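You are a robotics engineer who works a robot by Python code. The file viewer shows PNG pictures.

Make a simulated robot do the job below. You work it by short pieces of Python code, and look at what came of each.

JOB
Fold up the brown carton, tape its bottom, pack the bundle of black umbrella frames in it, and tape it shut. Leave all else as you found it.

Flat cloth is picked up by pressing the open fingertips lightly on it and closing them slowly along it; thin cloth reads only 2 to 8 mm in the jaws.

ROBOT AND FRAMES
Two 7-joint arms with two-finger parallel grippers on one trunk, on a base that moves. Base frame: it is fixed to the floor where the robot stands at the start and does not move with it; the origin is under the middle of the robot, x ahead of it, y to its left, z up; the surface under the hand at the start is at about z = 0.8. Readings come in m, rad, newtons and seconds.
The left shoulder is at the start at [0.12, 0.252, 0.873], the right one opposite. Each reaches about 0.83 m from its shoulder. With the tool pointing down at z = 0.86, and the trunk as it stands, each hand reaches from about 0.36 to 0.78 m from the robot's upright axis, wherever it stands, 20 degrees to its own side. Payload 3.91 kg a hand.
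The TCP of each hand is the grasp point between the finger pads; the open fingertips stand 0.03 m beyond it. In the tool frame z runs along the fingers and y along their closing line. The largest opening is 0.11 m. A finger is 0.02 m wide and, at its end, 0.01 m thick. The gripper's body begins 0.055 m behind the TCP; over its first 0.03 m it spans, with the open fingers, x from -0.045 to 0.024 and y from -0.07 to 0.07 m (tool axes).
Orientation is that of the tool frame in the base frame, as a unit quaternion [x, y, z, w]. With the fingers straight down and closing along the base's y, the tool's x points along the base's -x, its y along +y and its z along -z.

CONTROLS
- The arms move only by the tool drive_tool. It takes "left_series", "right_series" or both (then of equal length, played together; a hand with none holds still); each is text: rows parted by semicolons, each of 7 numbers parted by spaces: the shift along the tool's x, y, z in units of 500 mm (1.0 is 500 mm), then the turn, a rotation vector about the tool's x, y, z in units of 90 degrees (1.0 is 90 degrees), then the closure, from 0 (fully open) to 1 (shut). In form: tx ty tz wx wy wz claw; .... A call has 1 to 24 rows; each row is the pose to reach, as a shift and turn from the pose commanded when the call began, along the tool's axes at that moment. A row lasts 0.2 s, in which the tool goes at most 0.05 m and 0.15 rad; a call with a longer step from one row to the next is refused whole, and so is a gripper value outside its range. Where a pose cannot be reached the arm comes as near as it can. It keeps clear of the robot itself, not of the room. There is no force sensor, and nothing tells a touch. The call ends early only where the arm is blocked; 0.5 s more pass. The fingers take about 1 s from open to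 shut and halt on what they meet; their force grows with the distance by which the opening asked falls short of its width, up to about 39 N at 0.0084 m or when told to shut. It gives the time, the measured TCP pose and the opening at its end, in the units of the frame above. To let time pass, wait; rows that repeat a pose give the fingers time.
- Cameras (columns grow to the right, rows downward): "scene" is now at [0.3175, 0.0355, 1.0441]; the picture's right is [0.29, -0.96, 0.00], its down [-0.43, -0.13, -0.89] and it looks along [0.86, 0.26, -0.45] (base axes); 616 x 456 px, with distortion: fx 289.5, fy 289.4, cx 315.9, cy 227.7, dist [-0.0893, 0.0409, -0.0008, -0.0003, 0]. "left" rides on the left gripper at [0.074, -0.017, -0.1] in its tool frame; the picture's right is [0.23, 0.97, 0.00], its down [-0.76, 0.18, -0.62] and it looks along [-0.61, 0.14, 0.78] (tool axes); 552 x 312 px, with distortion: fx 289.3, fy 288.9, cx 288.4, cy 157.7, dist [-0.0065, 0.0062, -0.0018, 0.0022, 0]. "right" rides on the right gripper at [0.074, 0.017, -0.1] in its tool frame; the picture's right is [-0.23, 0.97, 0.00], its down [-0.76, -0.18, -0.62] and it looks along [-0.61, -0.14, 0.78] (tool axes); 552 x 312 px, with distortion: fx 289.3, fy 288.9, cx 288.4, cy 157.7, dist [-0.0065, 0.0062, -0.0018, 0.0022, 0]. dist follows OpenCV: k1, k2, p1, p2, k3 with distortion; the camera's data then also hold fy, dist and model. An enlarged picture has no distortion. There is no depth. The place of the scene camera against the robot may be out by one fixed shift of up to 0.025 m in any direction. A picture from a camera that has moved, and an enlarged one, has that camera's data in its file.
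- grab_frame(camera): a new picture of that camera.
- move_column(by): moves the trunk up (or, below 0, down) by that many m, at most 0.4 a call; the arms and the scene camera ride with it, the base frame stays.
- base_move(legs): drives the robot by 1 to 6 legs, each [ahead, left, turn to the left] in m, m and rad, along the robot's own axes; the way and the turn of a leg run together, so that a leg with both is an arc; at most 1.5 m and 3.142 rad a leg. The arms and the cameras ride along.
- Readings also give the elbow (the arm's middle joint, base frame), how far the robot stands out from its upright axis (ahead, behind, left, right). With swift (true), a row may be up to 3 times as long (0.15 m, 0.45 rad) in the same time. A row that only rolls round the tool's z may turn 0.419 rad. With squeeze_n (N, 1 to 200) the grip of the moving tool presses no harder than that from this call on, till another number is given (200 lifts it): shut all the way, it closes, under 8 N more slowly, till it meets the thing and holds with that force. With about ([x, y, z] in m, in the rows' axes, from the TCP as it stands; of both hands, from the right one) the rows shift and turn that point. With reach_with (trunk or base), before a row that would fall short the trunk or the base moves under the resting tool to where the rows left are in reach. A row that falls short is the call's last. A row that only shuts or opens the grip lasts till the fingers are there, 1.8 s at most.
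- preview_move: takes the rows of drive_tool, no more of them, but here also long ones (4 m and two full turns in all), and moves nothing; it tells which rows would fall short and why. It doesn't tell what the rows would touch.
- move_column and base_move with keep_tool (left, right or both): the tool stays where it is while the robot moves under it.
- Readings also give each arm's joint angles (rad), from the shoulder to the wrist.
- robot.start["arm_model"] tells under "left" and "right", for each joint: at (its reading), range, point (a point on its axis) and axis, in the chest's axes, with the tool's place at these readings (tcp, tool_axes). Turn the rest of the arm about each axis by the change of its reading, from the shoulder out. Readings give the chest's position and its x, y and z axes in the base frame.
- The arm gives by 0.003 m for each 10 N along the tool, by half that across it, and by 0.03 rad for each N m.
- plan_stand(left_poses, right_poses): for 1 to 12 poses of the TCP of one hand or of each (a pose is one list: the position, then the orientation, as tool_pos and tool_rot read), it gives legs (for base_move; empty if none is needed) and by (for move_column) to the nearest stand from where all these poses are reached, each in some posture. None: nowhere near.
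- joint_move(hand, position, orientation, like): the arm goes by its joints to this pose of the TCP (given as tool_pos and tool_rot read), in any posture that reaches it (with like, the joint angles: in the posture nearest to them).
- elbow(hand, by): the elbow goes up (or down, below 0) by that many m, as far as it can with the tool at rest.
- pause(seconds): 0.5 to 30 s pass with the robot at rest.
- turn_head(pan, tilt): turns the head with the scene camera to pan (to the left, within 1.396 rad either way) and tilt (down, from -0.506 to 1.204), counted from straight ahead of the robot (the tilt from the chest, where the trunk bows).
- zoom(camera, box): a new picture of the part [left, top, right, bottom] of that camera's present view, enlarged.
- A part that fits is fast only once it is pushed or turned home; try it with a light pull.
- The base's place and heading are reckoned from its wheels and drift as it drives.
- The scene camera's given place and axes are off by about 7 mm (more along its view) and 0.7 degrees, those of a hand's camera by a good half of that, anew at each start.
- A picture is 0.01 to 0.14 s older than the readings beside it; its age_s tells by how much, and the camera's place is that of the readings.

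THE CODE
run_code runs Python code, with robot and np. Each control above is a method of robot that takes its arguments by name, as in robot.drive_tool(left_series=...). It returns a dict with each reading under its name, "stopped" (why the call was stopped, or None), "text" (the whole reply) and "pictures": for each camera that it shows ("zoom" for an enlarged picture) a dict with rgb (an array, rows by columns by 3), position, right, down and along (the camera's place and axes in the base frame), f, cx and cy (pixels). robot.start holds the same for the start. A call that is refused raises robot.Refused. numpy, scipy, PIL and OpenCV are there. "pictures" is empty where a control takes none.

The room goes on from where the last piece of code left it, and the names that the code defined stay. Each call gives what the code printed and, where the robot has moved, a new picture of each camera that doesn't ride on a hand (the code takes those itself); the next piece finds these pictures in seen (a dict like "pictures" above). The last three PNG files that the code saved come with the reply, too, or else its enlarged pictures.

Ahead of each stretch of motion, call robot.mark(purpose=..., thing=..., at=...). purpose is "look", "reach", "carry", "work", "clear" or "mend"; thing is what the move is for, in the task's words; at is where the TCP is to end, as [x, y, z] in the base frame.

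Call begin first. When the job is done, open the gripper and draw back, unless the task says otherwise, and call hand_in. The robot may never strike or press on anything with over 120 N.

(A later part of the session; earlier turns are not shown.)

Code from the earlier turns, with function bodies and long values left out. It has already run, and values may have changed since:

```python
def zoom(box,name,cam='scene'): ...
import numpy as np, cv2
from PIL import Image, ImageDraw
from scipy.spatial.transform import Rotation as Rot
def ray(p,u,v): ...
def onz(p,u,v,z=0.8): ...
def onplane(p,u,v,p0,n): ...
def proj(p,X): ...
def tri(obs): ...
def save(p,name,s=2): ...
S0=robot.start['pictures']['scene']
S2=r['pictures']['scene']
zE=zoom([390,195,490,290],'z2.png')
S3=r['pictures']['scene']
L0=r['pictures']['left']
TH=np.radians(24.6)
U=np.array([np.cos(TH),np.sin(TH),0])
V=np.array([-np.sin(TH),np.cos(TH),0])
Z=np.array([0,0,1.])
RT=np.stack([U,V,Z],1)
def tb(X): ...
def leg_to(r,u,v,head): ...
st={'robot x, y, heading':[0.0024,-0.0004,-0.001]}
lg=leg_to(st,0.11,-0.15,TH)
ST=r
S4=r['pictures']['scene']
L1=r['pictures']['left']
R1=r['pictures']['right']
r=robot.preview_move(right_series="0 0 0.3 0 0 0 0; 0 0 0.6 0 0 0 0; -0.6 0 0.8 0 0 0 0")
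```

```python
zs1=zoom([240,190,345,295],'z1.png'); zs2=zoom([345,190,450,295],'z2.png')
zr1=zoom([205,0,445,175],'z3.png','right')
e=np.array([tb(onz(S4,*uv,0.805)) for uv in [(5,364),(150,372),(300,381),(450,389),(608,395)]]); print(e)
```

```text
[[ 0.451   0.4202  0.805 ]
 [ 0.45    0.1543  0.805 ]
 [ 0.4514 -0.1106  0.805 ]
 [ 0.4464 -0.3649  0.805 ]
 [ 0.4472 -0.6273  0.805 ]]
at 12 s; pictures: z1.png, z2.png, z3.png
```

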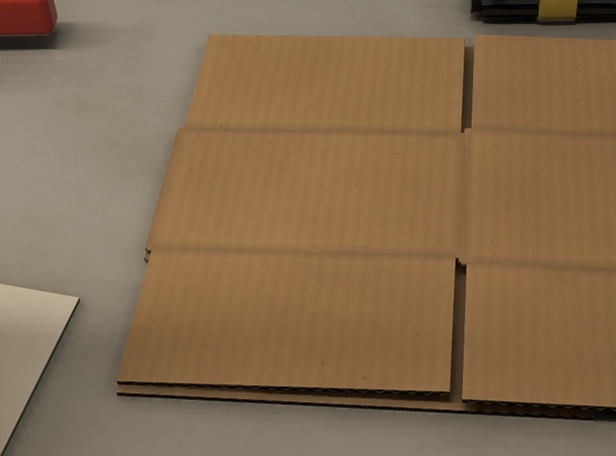

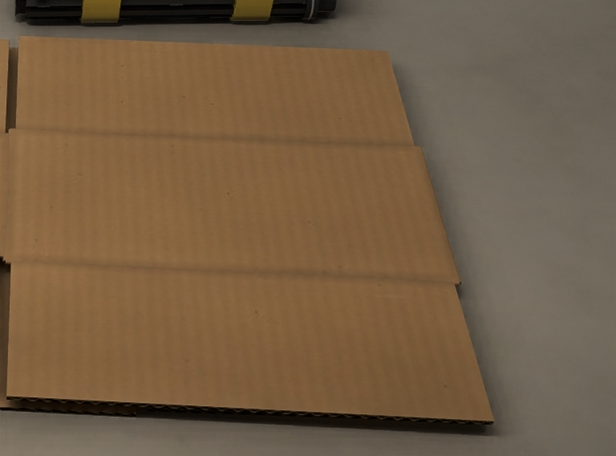

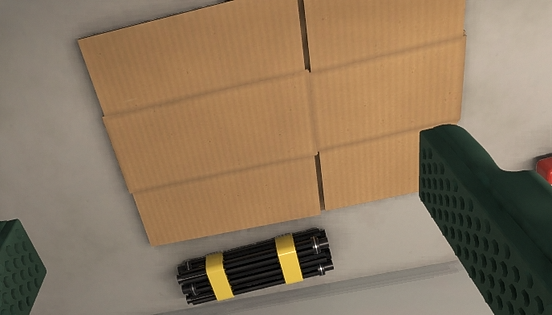

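```python
def T(obs):
    X,e=tri(obs); return tb(X),e
print('FR',T([(zs2,494,421),(zr1,78,41),(zE,503,416)]),T([(zs2,494,421),(zr1,78,41)]))
print('BR',T([(zs2,388,51),(zr1,151,245)]))
print('creaseFR',T([(zs2,460,284),(zr1,102,117)]))
print('creaseBR',T([(zs2,421,146),(zr1,130,194)]))
print('creaseFL',T([(zs1,146,250),(zr1,467,35)]))
print('slotF end',T([(zs1,461,259),(zr1,307,72)]))
print('slotB end',T([(zs1,467,130),(zr1,317,152)]))
for n,(p,uv,z) in dict(FL=(zs1,(118,381),.812),FLb=(zs1,(118,393),.805),BL=(zs1,(208,35),.812),cFL=(zs1,(146,250),.812),cBL=(zs1,(178,127),.812),sF1=(zs1,(450,391),.818),sF2=(zs1,(463,400),.812),sFe=(zs1,(461,259),.818),sBe=(zs1,(467,130),.818),FR=(zs2,(494,421),.818),BR=(zs2,(388,51),.818),cFR=(zs2,(460,284),.818),cBR=(zs2,(421,146),.818),cardBR=(zs1,(79,297),.805)).items():
    print(n,tb(onz(p,*uv,z)))
print('card',T([(S4,200,336),(S2,272,321.5),(S0,102,357)]),T([(S4,198.5,173),(S2,286,173.5),(S0,119,54)]))
print('card L0/L1',T([(L0,225,126.5),(S4,198.5,173)]),T([(L0,512,118),(L1,391.5,179),(S2,102.5,153)]))
```

```text
FR (array([ 0.6489, -0.3927,  0.8102]), [0.0033, 0.0023, 0.0015]) (array([ 0.65  , -0.3945,  0.8056]), [0.0026, 0.0026])
BR (array([ 0.9188, -0.3949,  0.8161]), [0.0013, 0.0013])
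creaseFR (array([ 0.7351, -0.3984,  0.8075]), [0.0019, 0.0019])
creaseBR (array([ 0.8395, -0.3996,  0.8093]), [0.002, 0.002])
creaseFL (array([0.7456, 0.0214, 0.8018]), [0.0009, 0.0009])
slotF end (array([ 0.7411, -0.1536,  0.8088]), [0.0006, 0.0006])
slotB end (array([ 0.8362, -0.1548,  0.8149]), [0.0002, 0.0002])
FL [0.6523 0.0167 0.812 ]
FLb [0.6499 0.0174 0.805 ]
BL [0.9201 0.0137 0.812 ]
cFL [0.7376 0.0191 0.812 ]
cBL [0.8342 0.0183 0.812 ]
sF1 [ 0.6496 -0.1488  0.818 ]
sF2 [ 0.6486 -0.1553  0.812 ]
sFe [ 0.7337 -0.1529  0.818 ]
sBe [ 0.833 -0.155  0.818]
FR [ 0.6412 -0.3911  0.818 ]
BR [ 0.9162 -0.3952  0.818 ]
cFR [ 0.726  -0.3952  0.818 ]
cBR [ 0.8302 -0.3973  0.818 ]
cardBR [0.7092 0.0508 0.805 ]
card (array([0.5188, 0.0848, 0.8064]), [0.0013, 0.0009, 0.0015]) (array([0.663 , 0.0559, 1.0759]), [0.0028, 0.0017, 0.0015])
card L0/L1 (array([0.6641, 0.055 , 1.0734]), [0.002, 0.002]) (array([0.7256, 0.4659, 1.0797]), [0.0033, 0.0055, 0.0032])
at 12 s; pictures: none, as the robot has not moved
```

```python
open('lib2.py','w').write('''
from scipy.optimize import least_squares
AM=robot.start['arm_model']
def rodr(a,t):
    K=np.array([[0,-a[2],a[1]],[a[2],0,-a[0]],[-a[1],a[0],0]]); return np.eye(3)+np.sin(t)*K+(1-np.cos(t))*K@K
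MOD={}
for h in AM:
    m=AM[h]; ax=np.array(m['axis']); ax/=np.linalg.norm(ax,axis=1)[:,None]
    Rt=np.array(m['tool_axes']).T; u_,s_,vt_=np.linalg.svd(Rt)
    MOD[h]=dict(at=np.array(m['at']),pt=np.array(m['point']),ax=ax,tcp=np.array(m['tcp']),R=u_@vt_,rng=np.array(m['range']))
def chest(st):
    Rc=np.array(st['chest axes']).T; u_,s_,vt_=np.linalg.svd(Rc)
    return RT.T@np.array(st['chest position']), RT.T@(u_@vt_)
def fk(h,q,ch):
    m=MOD[h]; R=ch[1].copy(); t=ch[0].copy(); pts=[]; axs=[]
    for i in range(7):
        pts.append(R@m['pt'][i]+t); axs.append(R@m['ax'][i])
        Ri=rodr(m['ax'][i],q[i]-m['at'][i]); t=t+R@(m['pt'][i]-Ri@m['pt'][i]); R=R@Ri
    return R@m['tcp']+t, R@m['R'], np.array(pts), np.array(axs)
def jac(p,pts,axs):
    return np.vstack([np.cross(axs,p-pts).T,axs.T])
def ik(h,P,R,q0,ch,it=60,margin=0.03):
    q=np.array(q0,float); rg=MOD[h]['rng']; lo=rg[:,0]+margin; hi=rg[:,1]-margin
    for k in range(it):
        p,Rr,pts,axs=fk(h,q,ch)
        e=np.r_[P-p,0.3*Rot.from_matrix(R@Rr.T).as_rotvec()]
        if np.linalg.norm(e)<2e-4: break
        J=jac(p,pts,axs); J[3:]*=0.3
        free=np.ones(7,bool)
        for _ in range(3):
            Jf=J*free; dq=Jf.T@np.linalg.solve(Jf@Jf.T+1e-4*np.eye(6),e)
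            bad=((q<=lo+1e-6)&(dq<0))|((q>=hi-1e-6)&(dq>0))
            if not bad.any(): break
            free&=~bad
        n=np.abs(dq).max()
        if n>0.3: dq*=0.3/n
        q=np.clip(q+dq,lo,hi)
    return q,float(np.linalg.norm(e))
def pose(st,h):
    return RT.T@np.array(st[h+'_tool_pos']), RT.T@Rot.from_quat(st[h+'_tool_rot']).as_matrix()
def unit(a):
    a=np.array(a,float); return a/np.linalg.norm(a)
def ori(z,x=None,y=None):
    z=unit(z)
    if x is not None:
        x=np.array(x,float); x=unit(x-z*(x@z)); y=np.cross(z,x)
    else:
        y=np.array(y,float); y=unit(y-z*(y@z)); x=np.cross(y,z)
    return np.stack([x,y,z],1)
def rx(d): return rodr(np.array([1.,0,0]),np.radians(d))
def ry(d): return rodr(np.array([0,1.,0]),np.radians(d))
def rz(d): return rodr(np.array([0,0,1.]),np.radians(d))
def tcam(p):
    q=dict(p)
    for k in ['position','right','down','along']: q[k]=RT.T@np.array(p[k])
    return q
''')
exec(open('lib2.py').read())
ch=chest(ST); print(ch)
for h in ['left','right']:
    p,R,pts,axs=fk(h,ST[h+'_joint angles'],ch); P,Rr=pose(ST,h)
    print(h,p,P,np.degrees(Rot.from_matrix(R@Rr.T).magnitude())); print(pts); print(tb(ST[h+'_elbow']))
    p,R,pts,axs=fk(h,np.zeros(7),(np.zeros(3),np.eye(3))); print('zero',p,R); print(pts); print(axs)
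```

```text
(array([ 0.1417, -0.148 ,  1.186 ]), array([[ 0.9243,  0.0081,  0.3815],
       [-0.0075,  1.    , -0.0031],
       [-0.3815,  0.    ,  0.9244]]))
left [0.5118 0.2326 1.3422] [0.5107 0.2328 1.3418] 0.10130617287170167
[[0.1617 0.0338 1.1784]
 [0.1623 0.1038 1.1784]
 [0.1761 0.172  1.25  ]
 [0.235  0.3186 1.4239]
 [0.3244 0.3058 1.4727]
 [0.511  0.233  1.5323]
 [0.5113 0.2328 1.4773]]
[0.2369 0.321  1.4245]
zero [ 0.0198  0.2521 -0.8301] [[-1.     -0.     -0.0001]
 [-0.      1.      0.    ]
 [ 0.0001  0.     -1.    ]]
[[ 0.02    0.182   0.    ]
 [ 0.02    0.252   0.    ]
 [ 0.0199  0.252  -0.0999]
 [ 0.05    0.252  -0.3328]
 [ 0.02    0.252  -0.4311]
 [ 0.0199  0.2521 -0.6401]
 [ 0.0199  0.252  -0.695 ]]
[[ 0.     -1.      0.    ]
 [ 1.      0.     -0.0001]
 [ 0.0001  0.      1.    ]
 [ 0.0001 -1.      0.    ]
 [ 0.0001 -0.0001  1.    ]
 [ 0.     -1.     -0.0001]
 [ 0.0001 -0.      1.    ]]
right [ 0.6168 -0.2351  1.3111] [ 0.616  -0.2349  1.3097] 0.10954942059776251
[[ 0.1587 -0.3302  1.1784]
 [ 0.1582 -0.4002  1.1784]
 [ 0.2405 -0.4213  1.2306]
 [ 0.4366 -0.4413  1.3585]
 [ 0.5075 -0.389   1.4114]
 [ 0.6166 -0.2351  1.5011]
 [ 0.6167 -0.2351  1.4461]]
[ 0.4365 -0.442   1.358 ]
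zero [ 0.0199 -0.252  -0.83  ] [[-1.     -0.0002 -0.0001]
 [-0.0002  1.     -0.    ]
 [ 0.0001 -0.     -1.    ]]
[[ 0.02   -0.182   0.    ]
 [ 0.02   -0.252   0.    ]
 [ 0.02   -0.252  -0.0998]
 [ 0.05   -0.252  -0.3328]
 [ 0.02   -0.2521 -0.4311]
 [ 0.02   -0.252  -0.64  ]
 [ 0.0199 -0.2521 -0.695 ]]
[[ 0.     -1.      0.    ]
 [-1.      0.      0.    ]
 [-0.     -0.     -1.    ]
 [ 0.0001 -1.      0.    ]
 [-0.0001 -0.0001 -1.    ]
 [ 0.0001 -1.      0.0001]
 [-0.0001 -0.     -1.    ]]
at 12 s; pictures: none, as the robot has not moved
```

```python
open('lib3.py','w').write('''
ZT=0.802
CARD=np.array([[0.519,0.085,0.803],[0.578,0.496,0.803],[0.727,0.468,1.078],[0.663,0.055,1.076]])
_a,_b=np.meshgrid(np.linspace(0,1,22),np.linspace(0,1,17))
CARDP=((1-_a)*(1-_b)).reshape(-1,1)*CARD[0]+(_a*(1-_b)).reshape(-1,1)*CARD[1]+(_a*_b).reshape(-1,1)*CARD[2]+((1-_a)*_b).reshape(-1,1)*CARD[3]
WALLV=-0.63; WALLU=1.05
def spheres(h,q,ch):
    p,R,pts,axs=fk(h,q,ch); S=[]
    for t in np.linspace(0.3,1,4): S.append((*(pts[1]*(1-t)+pts[3]*t),0.06+0.015*(t==1)))
    for t in np.linspace(0.2,1,5): S.append((*(pts[3]*(1-t)+pts[5]*t),0.055))
    S.append((*(p-0.135*R[:,2]),0.045))
    for y in (-0.045,0,0.045): S.append((*(p+R@[-0.01,y,-0.085]),0.036))
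    S.append((*(p+R@[0.074,-0.017 if h=='left' else 0.017,-0.11]),0.028))
    return np.array(S)
def clear(h,q,ch):
    S=spheres(h,q,ch); C=S[:,:3]; r=S[:,3]
    dc=(np.linalg.norm(C[:,None]-CARDP[None],axis=2).min(1)-r).min()
    dw=min((C[:,1]-WALLV-r).min(),(WALLU-C[:,0]-r).min())
    dt=(np.hypot(np.maximum(0.447-C[:,0],0),np.maximum(C[:,2]-ZT,0))-r).min()
    rg=MOD[h]['rng']; jm=np.minimum(q-rg[:,0],rg[:,1]-q).min()
    return np.array([dc,dw,dt,jm])
def swivel(h,q,ch):
    p,R,pts,axs=fk(h,q,ch); n=unit(pts[5]-pts[1]); e=pts[3]-pts[1]; e-=n*(e@n)
    d=np.array([0,0,-1.]); d=unit(d-n*(d@n)); o=np.cross(n,d); 
    if h=='right': o=-o
    return np.degrees(np.arctan2(e@o,e@d))
def postures(h,P,R,ch,n=60,seed=0):
    rs=np.random.RandomState(seed); rg=MOD[h]['rng']; out=[]
    for i in range(n):
        q,e=ik(h,P,R,rs.uniform(rg[:,0],rg[:,1])*0.8+0.2*rg.mean(1),ch,it=50)
        if e<1e-3: out.append(q)
    out.sort(key=lambda q:(np.sign(q[5]),swivel(h,q,ch)))
    return out
def showp(h,qs,ch):
    for q in qs:
        p,R,pts,axs=fk(h,q,ch)
        print(np.round(q,2),'sw %.0f'%swivel(h,q,ch),'elb',np.round(pts[3],2),'clr',np.round(clear(h,q,ch),3))
''')
exec(open('lib3.py').read())
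def tipTCP(tip,R): return np.array(tip)-0.03*R[:,2]
def down(pitch=0,tilt=0):
    # tool z: pitched forward by pitch, pointing to +v by tilt
    return unit([np.tan(np.radians(pitch)),np.tan(np.radians(tilt)),-1])
for name,h,tip,R in [('drag','right',[0.76,-0.19,0.81],ori(down(30),x=[1,0,0])),('drag x back','right',[0.76,-0.19,0.81],ori(down(30),x=[-1,0,0])),
    ('edge','right',[0.63,-0.55,0.805],ori(down(25,-8),x=[0,1,0])),('top','right',[0.63,-0.375,0.96],ori(down(30,-8),x=[0,1,0])),
    ('stop','left',[0.63,-0.11,0.81],ori(down(20,-30),x=[0,1,0]))]:
    print(name); showp(h,postures(h,tipTCP(tip,R),R,ch,n=24),ch)
```

```text
0.17 -1.36  1.19  0.64 -1.24 -2.07] sw 69 elb [ 0.46 -0.43  1.03] clr [0.197 0.126 0.067 0.569]
[ 1.61  0.18 -1.56  1.19  0.78 -1.15 -1.97] sw 82 elb [ 0.47 -0.43  1.06] clr [0.197 0.122 0.067 0.582]
[ 2.11 -0.09 -2.54  1.19  1.47 -0.59 -1.62] sw 144 elb [ 0.49 -0.36  1.2 ] clr [0.197 0.183 0.067 0.03 ]
[ 1.   -0.37 -0.15  1.19  2.79  1.35  0.27] sw -13 elb [ 0.36 -0.28  0.94] clr [0.197 0.207 0.067 0.031]
[ 1.   -0.36 -0.17  1.19  2.8   1.36  0.28] sw -11 elb [ 0.36 -0.28  0.94] clr [0.197 0.206 0.067 0.045]
[ 1.   -0.34 -0.2   1.19  2.82  1.36  0.3 ] sw -9 elb [ 0.36 -0.29  0.94] clr [0.197 0.204 0.067 0.038]
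[ 1.01 -0.33 -0.2   1.19  2.83  1.36  0.3 ] sw -9 elb [ 0.36 -0.29  0.94] clr [0.197 0.204 0.067 0.03 ]
[ 1.27  0.07 -0.95  1.19 -2.81  1.36  0.83] sw 43 elb [ 0.43 -0.4   0.98] clr [0.197 0.154 0.067 0.054]
[ 1.27  0.07 -0.96  1.19 -2.8   1.35  0.84] sw 44 elb [ 0.43 -0.4   0.98] clr [0.197 0.153 0.067 0.065]
[ 1.61  0.18 -1.56  1.19 -2.37  1.15  1.17] sw 81 elb [ 0.47 -0.43  1.06] clr [0.197 0.122 0.067 0.494]
[ 2.01  0.03 -2.29  1.19 -1.87  0.75  1.47] sw 128 elb [ 0.49 -0.39  1.17] clr [0.197 0.165 0.067 0.271]
drag x back
[ 1.   -0.37 -0.15  1.19 -0.36 -1.35  0.26] sw -13 elb [ 0.36 -0.28  0.94] clr [0.197 0.207 0.064 0.03 ]
[ 1.   -0.37 -0.15  1.19 -0.36 -1.35  0.27] sw -13 elb [ 0.36 -0.28  0.94] clr [0.197 0.207 0.064 0.031]
[ 1.   -0.37 -0.15  1.19 -0.35 -1.35  0.27] sw -12 elb [ 0.36 -0.28  0.94] clr [0.197 0.207 0.064 0.033]
[ 1.   -0.37 -0.15  1.19 -0.35 -1.35  0.27] sw -12 elb [ 0.36 -0.28  0.94] clr [0.197 0.206 0.064 0.034]
[ 1.   -0.37 -0.16  1.19 -0.35 -1.35  0.27] sw -12 elb [ 0.36 -0.28  0.94] clr [0.197 0.206 0.064 0.036]
[ 1.16 -0.03 -0.71  1.19  0.14 -1.4   0.67] sw 27 elb [ 0.41 -0.37  0.95] clr [0.197 0.178 0.064 0.37 ]
[ 1.17 -0.02 -0.73  1.19  0.15 -1.39  0.69] sw 29 elb [ 0.41 -0.37  0.96] clr [0.197 0.178 0.064 0.379]
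[ 1.2   0.02 -0.82  1.19  0.23 -1.38  0.75] sw 35 elb [ 0.41 -0.39  0.96] clr [0.197 0.169 0.064 0.419]
[ 1.33  0.11 -1.07  1.19  0.43 -1.33  0.91] sw 51 elb [ 0.44 -0.41  0.99] clr [0.197 0.143 0.064 0.51 ]
[ 1.   -0.37 -0.15  1.19  2.79  1.35 -2.87] sw -12 elb [ 0.36 -0.28  0.94] clr [0.197 0.207 0.064 0.033]
[ 1.31  0.1  -1.03  1.19 -2.75  1.34 -2.26] sw 48 elb [ 0.43 -0.41  0.99] clr [0.197 0.147 0.064 0.116]
[ 1.51  0.17 -1.4   1.19 -2.48  1.22 -2.05] sw 72 elb [ 0.46 -0.43  1.04] clr [0.197 0.125 0.064 0.386]
[ 1.58  0.18 -1.52  1.19 -2.39  1.17 -1.99] sw 79 elb [ 0.47 -0.43  1.06] clr [0.197 0.122 0.064 0.469]
[ 2.11 -0.09 -2.54  1.19 -1.68  0.59 -1.62] sw 144 elb [ 0.49 -0.36  1.2 ] clr [0.197 0.183 0.064 0.03 ]
edge
[ 2.24 -0.24  2.54  1.84 -0.88 -0.59 -0.47] sw -139 elb [ 0.48 -0.34  1.25] clr [0.393 0.049 0.053 0.03 ]
[ 0.93 -0.37  0.79  1.84 -0.42 -1.55  0.74] sw -40 elb [ 0.34 -0.3   0.92] clr [0.362 0.049 0.053 0.031]
[ 0.92 -0.36  0.77  1.84 -0.41 -1.56  0.75] sw -39 elb [ 0.34 -0.3   0.91] clr [0.365 0.049 0.053 0.041]
[ 0.9  -0.34  0.74  1.84 -0.39 -1.57  0.77] sw -37 elb [ 0.34 -0.31  0.91] clr [0.37  0.049 0.053 0.058]
[ 0.82 -0.24  0.61  1.84 -0.29 -1.61  0.9 ] sw -27 elb [ 0.32 -0.34  0.89] clr [0.401 0.049 0.053 0.158]
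[ 0.66  0.08  0.3   1.84  0.   -1.67  1.28] sw -1 elb [ 0.27 -0.44  0.87] clr [0.499 0.049 0.053 0.337]
[ 0.63  0.23  0.17  1.84  0.14 -1.66  1.45] sw 11 elb [ 0.26 -0.48  0.87] clr [0.499 0.049 0.053 0.348]
[ 1.36  1.14 -1.36  1.84  0.81 -1.09  2.46] sw 92 elb [ 0.3  -0.69  1.09] clr [ 0.499 -0.137  0.053  0.54 ]
[-1.12  2.06  0.94  1.84  0.89 -0.86  2.71] sw 114 elb [ 0.34 -0.68  1.17] clr [ 0.499 -0.128  0.053  0.03 ]
[ 2.22  0.97 -2.5   1.84  0.9  -0.73  2.85] sw 125 elb [ 0.36 -0.67  1.21] clr [ 0.499 -0.112  0.053  0.066]
[-0.89  2.19  0.6   1.84  0.9  -0.71  2.88] sw 127 elb [ 0.36 -0.66  1.21] clr [ 0.499 -0.108  0.053  0.122]
[-0.88  2.2   0.57  1.84  0.9  -0.7   2.89] sw 128 elb [ 0.36 -0.66  1.22] clr [ 0.499 -0.106  0.053  0.108]
[-0.7   2.54  0.15  1.84  0.74 -0.41 -2.89] sw 155 elb [ 0.42 -0.59  1.28] clr [ 0.499 -0.033  0.053  0.03 ]
[ 2.13 -0.37  2.35  1.84  2.24  0.74  2.86] sw -126 elb [ 0.48 -0.3   1.21] clr [0.349 0.049 0.053 0.03 ]
[ 0.92 -0.36  0.76  1.84  2.74  1.56 -2.39] sw -38 elb [ 0.34 -0.3   0.91] clr [0.366 0.049 0.053 0.045]
[ 0.91 -0.35  0.75  1.84  2.75  1.57 -2.37] sw -37 elb [ 0.34 -0.31  0.91] clr [0.369 0.049 0.053 0.055]
[ 0.85 -0.28  0.66  1.84  2.81  1.6  -2.29] sw -31 elb [ 0.32 -0.33  0.9 ] clr [0.388 0.049 0.053 0.053]
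[ 0.61  0.45 -0.01  1.84 -2.83  1.61 -1.46] sw 27 elb [ 0.25 -0.54  0.89] clr [0.499 0.011 0.053 0.031]
[ 0.64  0.7  -0.24  1.84 -2.65  1.5  -1.21] sw 46 elb [ 0.25 -0.61  0.93] clr [ 0.499 -0.054  0.053  0.215]
[ 0.66  0.74 -0.29  1.84 -2.61  1.47 -1.16] sw 50 elb [ 0.25 -0.62  0.94] clr [ 0.499 -0.065  0.053  0.248]
[ 1.02  1.07 -0.91  1.84 -2.4   1.22 -0.82] sw 79 elb [ 0.28 -0.68  1.04] clr [ 0.499 -0.127  0.053  0.465]
top
[ 0.87 -0.37  0.06  2.11 -0.53 -1.98  1.25] sw -21 elb [ 0.33 -0.28  0.92] clr [0.322 0.205 0.089 0.03 ]
[ 0.87 -0.37  0.06  2.11 -0.53 -1.98  1.25] sw -21 elb [ 0.33 -0.28  0.92] clr [0.322 0.205 0.089 0.03 ]
[ 0.87 -0.37  0.06  2.11 -0.53 -1.98  1.25] sw -21 elb [ 0.33 -0.28  0.92] clr [0.322 0.205 0.089 0.031]
[ 0.87 -0.37  0.06  2.11 -0.53 -1.98  1.25] sw -20 elb [ 0.33 -0.28  0.92] clr [0.322 0.205 0.089 0.031]
[ 1.16  0.57 -0.68  2.11  0.55 -1.97  2.41] sw 48 elb [ 0.38 -0.57  0.99] clr [ 0.322 -0.011  0.123  0.042]
[ 1.21  0.62 -0.74  2.11  0.6  -1.93  2.47] sw 52 elb [ 0.38 -0.58  1.  ] clr [ 0.322 -0.023  0.135  0.078]
[ 1.97  0.84 -1.68  2.11  0.99 -1.46  2.92] sw 94 elb [ 0.4  -0.63  1.18] clr [ 0.322 -0.076  0.199  0.079]
[-1.12  2.3   1.41  2.11  1.   -1.43  2.94] sw 96 elb [ 0.4  -0.63  1.19] clr [ 0.322 -0.075  0.199  0.03 ]
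[-1.07  2.31  1.34  2.11  1.02 -1.4   2.96] sw 98 elb [ 0.4  -0.63  1.2 ] clr [ 0.322 -0.074  0.199  0.039]
[-1.04  2.31  1.32  2.11  1.02 -1.38  2.97] sw 99 elb [ 0.4  -0.63  1.2 ] clr [ 0.322 -0.073  0.199  0.03 ]
[ 0.87 -0.37  0.06  2.11  2.61  1.97 -1.89] sw -21 elb [ 0.33 -0.28  0.92] clr [0.322 0.205 0.089 0.03 ]
[ 0.87 -0.37  0.06  2.11  2.61  1.98 -1.89] sw -20 elb [ 0.33 -0.28  0.92] clr [0.322 0.205 0.089 0.03 ]
[ 0.87 -0.37  0.06  2.11  2.62  1.98 -1.89] sw -20 elb [ 0.33 -0.28  0.92] clr [0.322 0.205 0.089 0.03 ]
[ 1.15  0.56 -0.67  2.11 -2.6   1.97 -0.74] sw 47 elb [ 0.37 -0.56  0.98] clr [ 0.322 -0.009  0.121  0.037]
[ 1.16  0.58 -0.68  2.11 -2.59  1.96 -0.73] sw 48 elb [ 0.38 -0.57  0.99] clr [ 0.322 -0.012  0.123  0.044]
[ 1.31  0.69 -0.87  2.11 -2.45  1.86 -0.57] sw 59 elb [ 0.38 -0.6   1.03] clr [ 0.322 -0.042  0.16   0.147]
[ 1.63  0.82 -1.28  2.11 -2.27  1.66 -0.36] sw 78 elb [ 0.39 -0.63  1.11] clr [ 0.322 -0.072  0.199  0.352]
stop
[ 0.66 -0.35 -0.01  1.75  0.15 -1.68 -1.57] sw -21 elb [ 0.27 -0.01  0.88] clr [0.028 0.378 0.056 0.056]
[ 0.75  0.09 -0.4   1.75  0.53 -1.52 -1.12] sw 14 elb [0.31 0.12 0.88] clr [0.028 0.378 0.056 0.489]
[ 0.77  0.13 -0.45  1.75  0.57 -1.49 -1.08] sw 17 elb [0.31 0.13 0.88] clr [0.028 0.378 0.056 0.518]
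[ 0.83  0.22 -0.56  1.75  0.65 -1.42 -0.98] sw 26 elb [0.32 0.16 0.89] clr [0.028 0.378 0.056 0.583]
[ 0.83  0.23 -0.56  1.75  0.65 -1.42 -0.98] sw 26 elb [0.32 0.16 0.89] clr [0.028 0.378 0.056 0.587]
[ 0.94  0.37 -0.76  1.75  0.76 -1.3  -0.83] sw 40 elb [0.35 0.2  0.92] clr [0.028 0.378 0.056 0.709]
[ 1.08  0.48 -0.97  1.75  0.86 -1.17 -0.7 ] sw 53 elb [0.37 0.23 0.95] clr [0.028 0.378 0.056 0.76 ]
[ 1.09  0.48 -0.97  1.75  0.86 -1.16 -0.69] sw 53 elb [0.37 0.23 0.95] clr [0.028 0.378 0.056 0.76 ]
[ 0.68 -0.17 -0.16  1.75 -2.83  1.63  1.76] sw -7 elb [0.28 0.04 0.87] clr [0.028 0.378 0.056 0.033]
[ 0.96  0.38 -0.78  1.75 -2.37  1.28  2.33] sw 41 elb [0.35 0.21 0.92] clr [0.028 0.378 0.056 0.496]
[ 1.83  0.55 -1.97  1.75 -2.07  0.58  2.96] sw 104 elb [0.46 0.25 1.13] clr [0.028 0.378 0.056 0.042]
[ 2.08  0.4  -2.33  1.75 -2.17  0.32 -2.97] sw 125 elb [0.48 0.21 1.2 ] clr [0.028 0.378 0.056 0.03 ]
[ 2.2   0.26 -2.54  1.75 -2.56  0.18 -2.42] sw 139 elb [0.49 0.17 1.23] clr [0.028 0.378 0.056 0.03 ]
at 12 s; pictures: none, as the robot has not moved
```

```python
open('lib4.py','w').write('''
from scipy.spatial.transform import Slerp
CMD={}; CL={'left':0.0,'right':0.0}
def upd(r):
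    global ST
    if 'left_tool_pos' in r: ST=r
    return r
def rebase():
    for h in ('left','right'): CMD[h]=pose(ST,h)
def toB(P): return [float(x) for x in RT@np.array(P,float)]
def mark(purpose,thing,P): robot.mark(purpose=purpose,thing=thing,at=toB(P))
def rows2txt(h,rows):
    P0,R0=CMD[h]; out=[]
    for P,R,c in rows:
        t=R0.T@(np.array(P)-P0)/0.5; w=Rot.from_matrix(R0.T@R).as_rotvec()/(np.pi/2)
        out.append(' '.join('%.5f'%x for x in (*t,*w,min(max(c,0),1))))
    return '; '.join(out)
def stat(hs=('left','right')):
    ch=chest(ST)
    for h in hs:
        P,R=pose(ST,h); q=np.array(ST[h+'_joint angles'])
        print(h,'P',P,'err mm',np.round((P-CMD[h][0])*1000,1),'deg',np.round(np.degrees(Rot.from_matrix(R@CMD[h][1].T).as_rotvec()),1),'w',ST[h+'_gripper_width'],'q',np.round(q,2),'sw %.0f'%swivel(h,q,ch),'clr',np.round(clear(h,q,ch),3))
    print('t',ST['time_s'],'chest',ch[0],'out',ST['stands out'])
def go(left=None,right=None,quiet=False,**kw):
    D={h:r for h,r in (('left',left),('right',right)) if r}
    n=max(len(r) for r in D.values())
    for h in D: D[h]=list(D[h])+[D[h][-1]]*(n-len(D[h]))
    k=int(np.ceil(n/24)); m=int(np.ceil(n/k))
    for i in range(0,n,m):
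        args={h+'_series':rows2txt(h,D[h][i:i+m]) for h in D}
        r=upd(robot.drive_tool(**args,**kw))
        for h in D:
            P,R,c=D[h][i:i+m][-1]; CMD[h]=(np.array(P,float),R); CL[h]=c
        extra=[k_ for k_ in r if k_ not in robot.start and k_!='arm_model']
        if r['stopped'] or extra:
            print('STOPPED',r['stopped'],{k_:r[k_] for k_ in extra})
            if r['stopped']:
                stat(tuple(D)); 
                for h in D: CMD[h]=pose(ST,h)
                return False
    if not quiet: stat(tuple(D))
    return True
def prev(left=None,right=None):
    D={h:r for h,r in (('left',left),('right',right)) if r}
    n=max(len(r) for r in D.values())
    for h in D:
        D[h]=list(D[h])+[D[h][-1]]*(n-len(D[h]))
        idx=np.unique(np.linspace(0,n-1,min(n,24)).round().astype(int)); D[h]=[D[h][i] for i in idx]
    t=robot.preview_move(**{h+'_series':rows2txt(h,D[h]) for h in D})['text']; print(t); return t
def cur(h): return (CMD[h][0].copy(),CMD[h][1].copy(),CL[h])
def slerp(R0,R1,t): return Rot.from_rotvec(t*Rot.from_matrix(R1@R0.T).as_rotvec()).as_matrix()@R0
def nseg(A,B,dp=0.04,dr=0.13):
    return max(1,int(np.ceil(max(np.linalg.norm(np.array(B[0])-A[0])/dp,Rot.from_matrix(B[1]@A[1].T).magnitude()/dr)-1e-6)))
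def seg(A,B,n=None,dp=0.04,dr=0.13):
    n=n or nseg(A,B,dp,dr)
    return [(np.array(A[0])*(1-t)+np.array(B[0])*t,slerp(A[1],B[1],t),A[2]*(1-t)+B[2]*t) for t in np.arange(1,n+1)/n]
def path(W,dp=0.04,dr=0.13,n=None,smooth=2):
    # rounded path through the waypoints W (first = where the hand is), evenly timed
    for _ in range(smooth):
        if len(W)<3: break
        N=[W[0]]
        for i in range(len(W)-1):
            s=seg(W[i],W[i+1],4)
            if i>0: N.append(s[0])
            if i<len(W)-2: N.append(s[2])
        W=N+[W[-1]]
    d=[max(np.linalg.norm(np.array(b[0])-a[0])/dp,Rot.from_matrix(b[1]@a[1].T).magnitude()/dr,1e-6) for a,b in zip(W[:-1],W[1:])]
    s=np.r_[0,np.cumsum(d)]; n=max(n or 0,int(np.ceil(s[-1]-1e-6)),1); out=[]
    for t in np.arange(1,n+1)/n*s[-1]:
        i=min(np.searchsorted(s,t-1e-9)-1,len(d)-1); i=max(i,0); f=(t-s[i])/d[i]; a,b=W[i],W[i+1]
        out.append((np.array(a[0])*(1-f)+np.array(b[0])*f,slerp(a[1],b[1],f),a[2]*(1-f)+b[2]*f))
    return out
def both(WL,WR,**kw):
    n=max(len(path(WL,**kw)),len(path(WR,**kw))); return path(WL,n=n,**kw),path(WR,n=n,**kw)
def sim(h,rows,q=None,ch=None,every=0):
    q=np.array(ST[h+'_joint angles']) if q is None else q; ch=ch or chest(ST); worst=np.full(4,9.); em=0
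    for i,(P,R,c) in enumerate(rows):
        q,e=ik(h,np.array(P),R,q,ch); c_=clear(h,q,ch); worst=np.minimum(worst,c_); em=max(em,e)
        if every and i%every==0: print(i,np.round(q,2),'sw %.0f'%swivel(h,q,ch),np.round(c_,3),'e %.4f'%e)
    print(h,'n',len(rows),'worst clr',np.round(worst,3),'maxerr %.4f'%em,'end q',np.round(q,2),'sw %.0f'%swivel(h,q,ch)); return q
def jpath(h,q1,q0=None,ch=None,n=10):
    q0=np.array(ST[h+'_joint angles']) if q0 is None else q0; ch=ch or chest(ST)
    p0=fk(h,q0,ch)[0]; p1=fk(h,q1,ch)[0]; d=unit(p1-p0)
    for t in np.linspace(0,1,n+1):
        q=q0*(1-t)+np.array(q1)*t; p=fk(h,q,ch)[0]; e=p-p0; print('%.1f'%t,np.round(p,3),'dev %.3f'%np.linalg.norm(e-d*(e@d)),np.round(clear(h,q,ch),3))
def jmove(h,P,R,like):
    r=upd(robot.joint_move(hand=h,position=toB(P),orientation=[float(x) for x in Rot.from_matrix(RT@R).as_quat()],like=[float(x) for x in like]))
    CMD[h]=(np.array(P,float),R)
    if r['stopped']: print('STOPPED',r['stopped'])
    stat((h,)); return r
def pic(c,name=None,s=2):
    p=tcam(robot.grab_frame(camera=c)['pictures'][c])
    if name: save(p,name,s)
    return p
def zm(c,box,name=None,s=1):
    p=tcam(robot.zoom(camera=c,box=[int(b) for b in box])['pictures']['zoom'])
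    if name: save(p,name,s)
    return p
def zat(c,X,half,name=None,s=1):
    p=pic(c); u,v=proj(p,X)[0]; H,W=p['rgb'].shape[:2]; hv=half*H/W
    u=np.clip(u,half,W-half); v=np.clip(v,hv,H-hv)
    return zm(c,[u-half,v-hv,u+half,v+hv],name,s)
def draw(p,lines,name,s=2,pts=()):
    im=Image.fromarray(p['rgb']); im=im.resize((int(im.width*s),int(im.height*s)),Image.LANCZOS); d=ImageDraw.Draw(im)
    for L in lines:
        L=np.array(L,float); X=np.concatenate([np.linspace(a,b,8) for a,b in zip(L[:-1],L[1:])])
        d.line([tuple((x+0.5)*s) for x in proj(p,X)],fill=(0,255,255),width=1)
    for X in pts:
        u,v=(proj(p,X)[0]+0.5)*s; d.ellipse([u-3,v-3,u+3,v+3],outline=(255,0,255))
    im.save(name)
''')
exec(open('lib4.py').read())
lg=leg_to(ST,0.11,-0.03,TH); print(lg)
mark("reach","brown carton",[0.62,-0.115,1.31])
upd(robot.base_move(legs=[lg])); rebase(); stat()
ch=chest(ST)
Rdrag=ori(down(30),x=[-1,0,0]); Pdrag=tipTCP([0.765,-0.19,0.87],Rdrag)
qd,e=ik('right',Pdrag,Rdrag,[1.2,0.02,-0.82,1.19,0.23,-1.38,0.75],ch); showp('right',[qd],ch); jpath('right',qd)
Rstop=ori([0.44,-0.47,-0.765],x=[0,1,0]); Pst=tipTCP([0.62,-0.08,0.98],Rstop)
qs=postures('left',Pst,Rstop,ch,n=20); showp('left',qs,ch)
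```

```text
[0.0008430350905221011, 0.11903712819062132, 0.005350995990605123]
left P [0.5126 0.3507 1.3425] err mm [0. 0. 0.] deg [0. 0. 0.] w 0.1098 q [ 0.21  2.39  0.59  1.48  2.38 -1.85  0.36] sw 114 clr [0.357 0.483 0.461 0.153]
right P [ 0.619  -0.1169  1.3113] err mm [0. 0. 0.] deg [0. 0. 0.] w 0.1101 q [ 2.53  0.21 -1.47  1.05 -1.17  2.01 -2.18] sw 96 clr [ 0.31   0.232  0.416 -0.007]
t 13.8 chest [ 0.1435 -0.0303  1.1861] out [0.561, 0.28, 0.544, 0.364]
[ 1.2   0.28 -0.69  1.46  0.39 -1.52  0.61] sw 38 elb [ 0.41 -0.36  0.97] clr [0.19  0.199 0.097 0.487]
0.0 [ 0.619 -0.116  1.311] dev 0.000 [ 0.31   0.232  0.416 -0.007]
0.1 [ 0.63  -0.035  1.283] dev 0.085 [0.274 0.229 0.403 0.346]
0.2 [0.635 0.03  1.288] dev 0.149 [0.229 0.226 0.388 0.622]
0.3 [0.652 0.067 1.315] dev 0.184 [0.211 0.223 0.366 0.629]
0.4 [0.691 0.068 1.341] dev 0.197 [0.216 0.22  0.324 0.636]
0.5 [0.748 0.038 1.342] dev 0.203 [0.207 0.217 0.283 0.643]
0.6 [ 0.809 -0.012  1.303] dev 0.212 [0.181 0.214 0.241 0.65 ]
0.7 [ 0.852 -0.069  1.222] dev 0.209 [0.16  0.21  0.201 0.657]
0.8 [ 0.86  -0.121  1.112] dev 0.175 [0.152 0.206 0.162 0.664]
0.9 [ 0.825 -0.161  0.996] dev 0.103 [0.163 0.203 0.126 0.671]
1.0 [ 0.75  -0.19   0.896] dev 0.000 [0.19  0.199 0.097 0.487]
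[ 0.87 -0.36 -0.36  1.94  0.1  -1.86 -1.19] sw -8 elb [0.33 0.09 0.92] clr [0.05  0.408 0.091 0.037]
[ 0.96 -0.17 -0.5   1.94  0.3  -1.81 -0.96] sw 7 elb [0.36 0.15 0.92] clr [0.05  0.408 0.07  0.197]
[ 0.97 -0.15 -0.51  1.94  0.32 -1.8  -0.94] sw 9 elb [0.36 0.16 0.92] clr [0.05  0.408 0.069 0.204]
[ 0.97 -0.15 -0.51  1.94  0.33 -1.8  -0.94] sw 9 elb [0.36 0.16 0.92] clr [0.05  0.408 0.069 0.206]
[ 1.05 -0.03 -0.62  1.94  0.45 -1.74 -0.79] sw 20 elb [0.39 0.19 0.93] clr [0.05  0.408 0.068 0.264]
[ 1.17  0.12 -0.77  1.94  0.6  -1.64 -0.61] sw 34 elb [0.41 0.24 0.96] clr [0.05  0.408 0.084 0.37 ]
[ 1.33  0.25 -0.96  1.94  0.74 -1.5  -0.44] sw 48 elb [0.44 0.28 1.  ] clr [0.05  0.408 0.122 0.506]
[ 0.96 -0.17 -0.5   1.94 -2.83  1.81  2.19] sw 8 elb [0.36 0.15 0.92] clr [0.05  0.408 0.07  0.031]
[ 1.61  0.39 -1.28  1.94 -2.25  1.27  2.93] sw 70 elb [0.47 0.32 1.08] clr [0.05  0.408 0.201 0.074]
[ 2.71 -0.03 -2.53  1.94 -2.61  0.22 -1.94] sw 156 elb [0.42 0.19 1.39] clr [0.05  0.408 0.212 0.038]
at 14 s; pictures: scene
```

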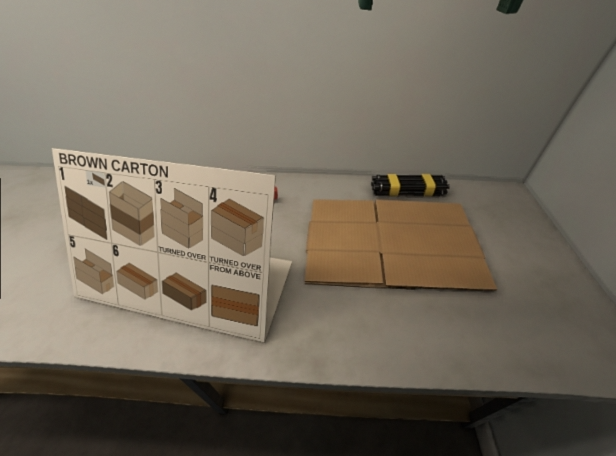

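```python
mark("reach","brown carton",Pdrag)
try:
    jmove('right',Pdrag,Rdrag,qd)
except robot.Refused as e: print('REF',e)
R2=pic('right','right.png'); S5=pic('scene')
```

```text
right P [ 0.7498 -0.189   0.8965] err mm [-0.2  1.   0.5] deg [-0.1 -0.3  0.1] w 0.1101 q [ 1.19  0.27 -0.67  1.46  0.38 -1.52  0.6 ] sw 37 clr [0.19  0.202 0.096 0.487]
t 19.6 chest [ 0.1435 -0.0296  1.1873] out [0.666, 0.28, 0.545, 0.399]
at 20 s; pictures: scene, right.png
```

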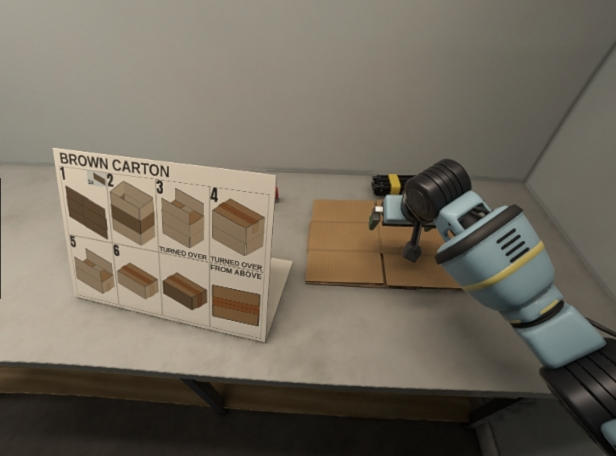

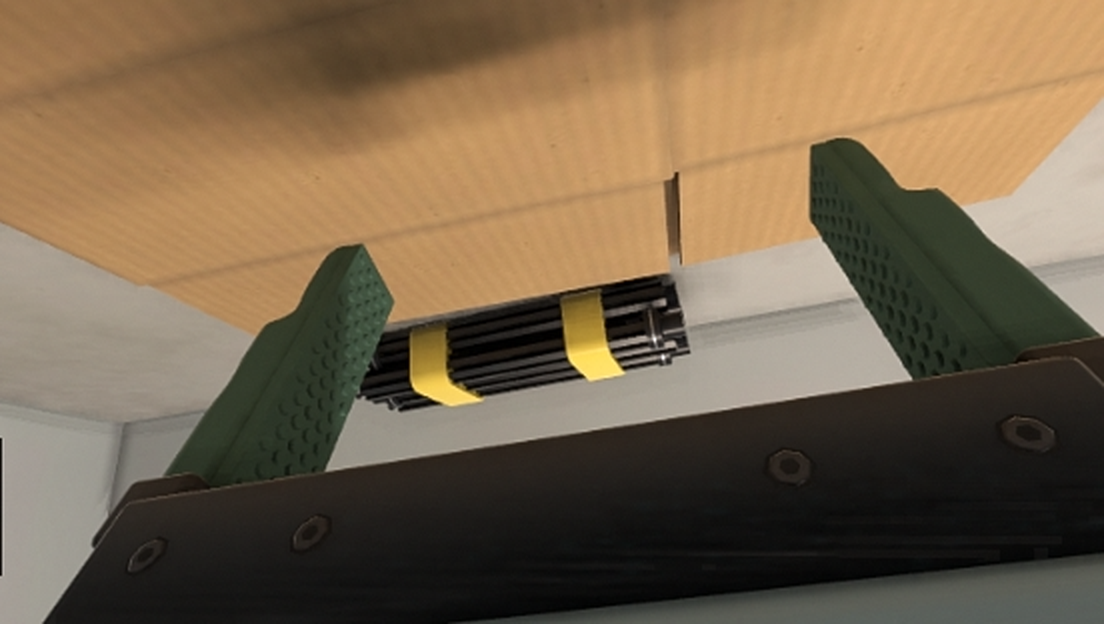

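```python
def fingers(h,w=None):
    P,R=pose(ST,h); w=ST[h+'_gripper_width']/2 if w is None else w/2; L=[]
    for s in (-1,1):
        c=[[0.01,s*w,0.03],[-0.01,s*w,0.03],[-0.01,s*(w+0.01),0.03],[0.01,s*(w+0.01),0.03],[0.01,s*w,0.03],[0.01,s*w,-0.03],[-0.01,s*w,-0.03],[-0.01,s*w,0.03]]
        L.append([P+R@np.array(x) for x in c])
    return L
za=zm('right',[380,50,480,130]); draw(za,fingers('right'),'z1.png',2)
zb=zm('right',[120,100,220,180]); draw(zb,fingers('right'),'z2.png',2)
zc=zm('right',[300,70,400,150],'z3.png',2)
zr1t=tcam(zr1)
print(tri([(zr1t,317,152),(R2,335.5,87.5)]),tri([(zr1t,151,245),(R2,134,170)]),tri([(zr1t,130,194),(R2,70,142.5)]))
```

```text
(array([ 0.8383, -0.1555,  0.8108]), [0.0013, 0.0013]) (array([ 0.9187, -0.3962,  0.8133]), [0.0027, 0.0027]) (array([ 0.8353, -0.3977,  0.8139]), [0.0028, 0.0028])
at 20 s; pictures: z1.png, z2.png, z3.png
```

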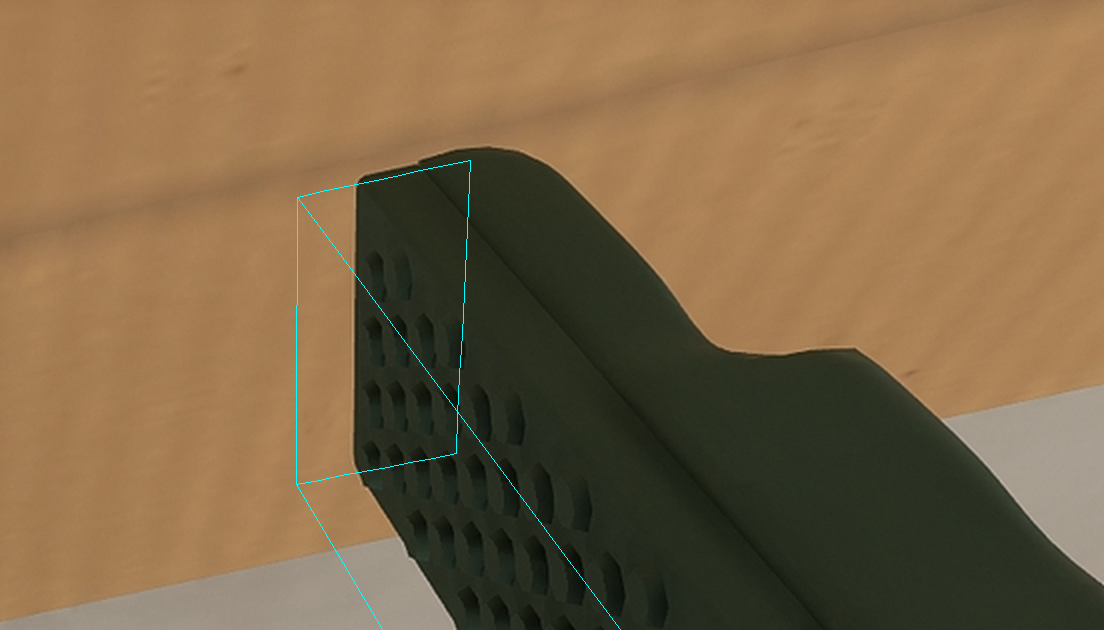

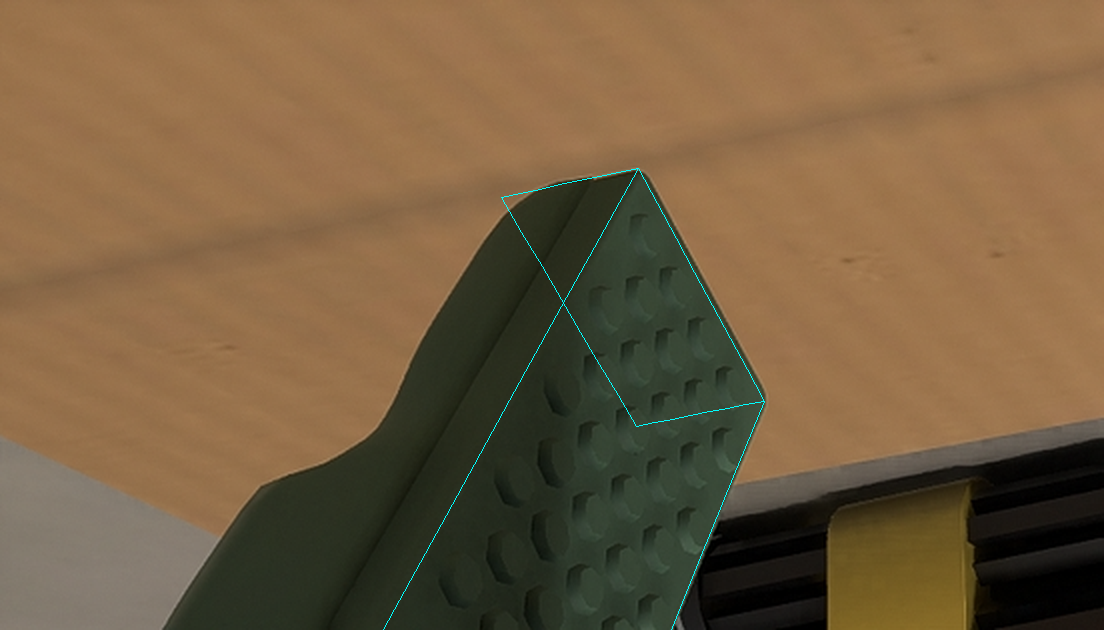

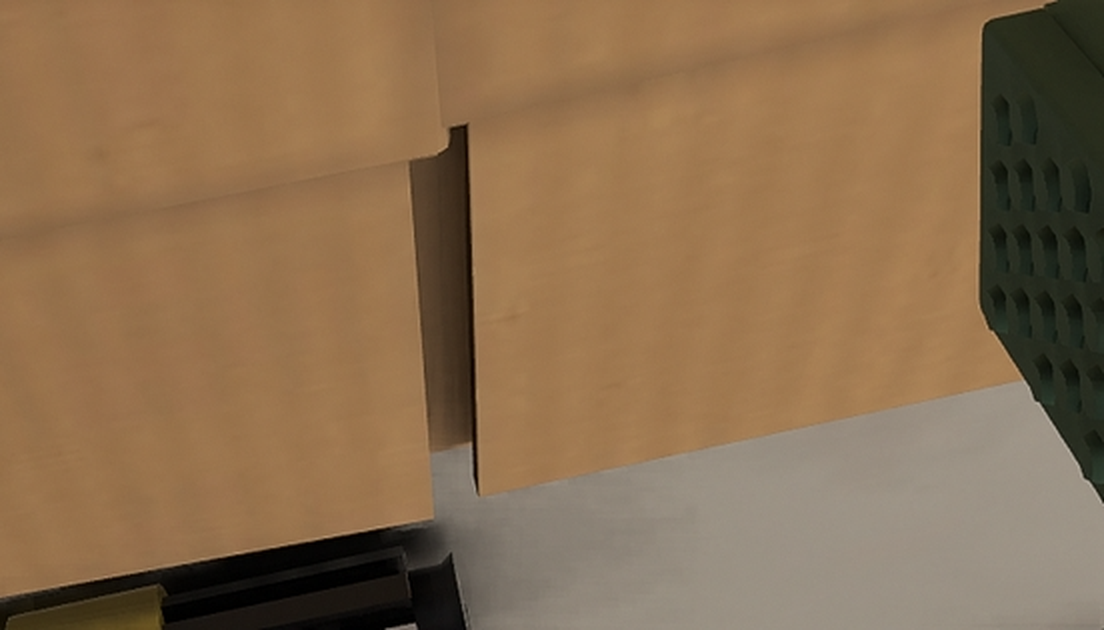

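```python
src=open('lib3.py').read().replace("pts[5]*t),0.055","pts[5]*t),0.068 if t<0.9 else 0.05"); open('lib3.py','w').write(src); exec(src)
A=cur('right'); B=(tipTCP([0.765,-0.19,0.822],Rdrag),Rdrag,0.0); C=(tipTCP([0.765,-0.19,0.810],Rdrag),Rdrag,0.0)
mark("reach","brown carton",C[0])
go(right=seg(A,B,2)+seg(B,C,2))
R3=pic('right','right.png')
```

```text
STOPPED None {"right joints allow a turn about the tool's z of": [2.793, -4.189]}
right P [ 0.7507 -0.1894  0.8434] err mm [0.7 0.6 7.4] deg [-0.4 -0.4  0.2] w 0.1101 q [ 1.13  0.26 -0.69  1.38  0.33 -1.39  0.59] sw 37 clr [0.2   0.208 0.07  0.614]
t 21.0 chest [ 0.1418 -0.0284  1.1855] out [0.666, 0.28, 0.546, 0.395]
at 21 s; pictures: scene, right.png
```

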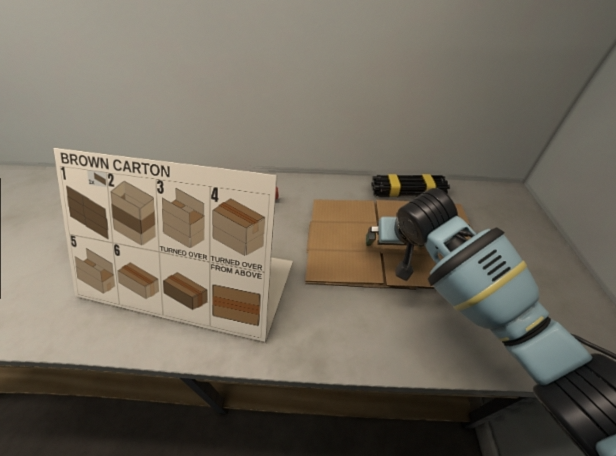

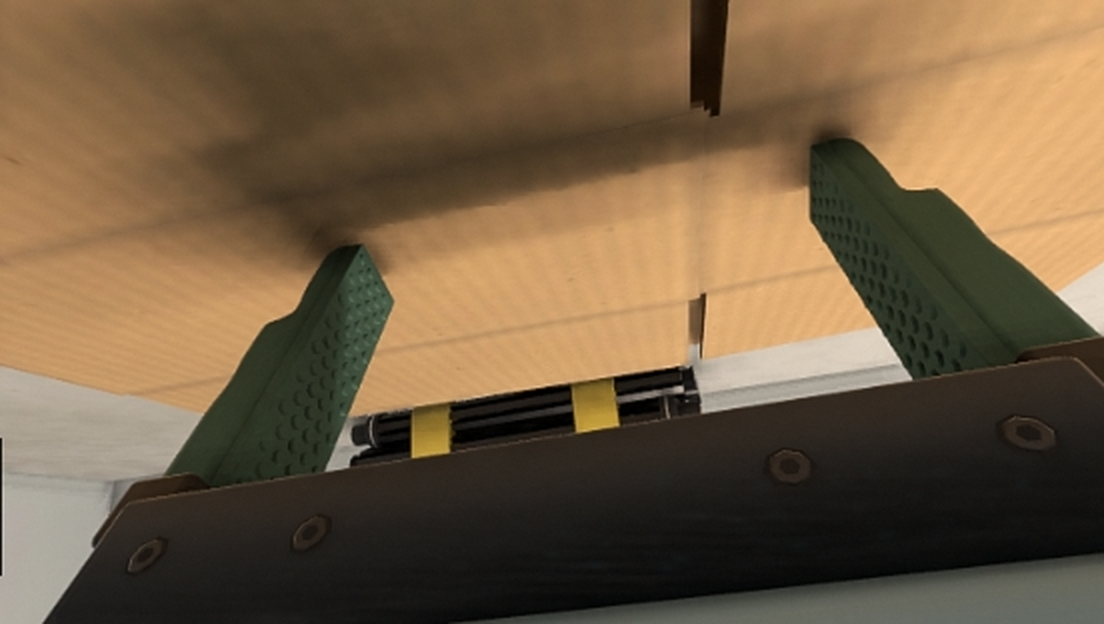

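```python
src=open('lib4.py').read().replace("and k_!='arm_model']","and k_!='arm_model' and 'joints allow' not in k_]"); open('lib4.py','w').write(src)
_c,_l=CMD,CL; exec(src); CMD,CL=_c,_l
A=(tipTCP([0.765,-0.19,0.8155],Rdrag),Rdrag,0.0); B=(tipTCP([0.625,-0.326,0.8155],Rdrag),Rdrag,0.0)
rows=[A]+seg(A,B,8); sim('right',rows)
mark("carry","brown carton",B[0])
go(right=rows)
R3=pic('right','right.png')
```

```text
right n 9 worst clr [0.202 0.065 0.07  0.518] maxerr 0.0000 end q [ 0.7   0.72 -0.48  2.    0.51 -1.43  0.63] sw 51
right P [ 0.61   -0.3246  0.8441] err mm [0.  1.4 2.6] deg [ 0.  -0.3  0.4] w 0.11 q [ 0.7   0.72 -0.48  2.    0.5  -1.44  0.63] sw 51 clr [0.315 0.063 0.071 0.509]
t 23.2 chest [ 0.1439 -0.0296  1.1855] out [0.527, 0.28, 0.546, 0.541]
at 23 s; pictures: scene, right.png
```

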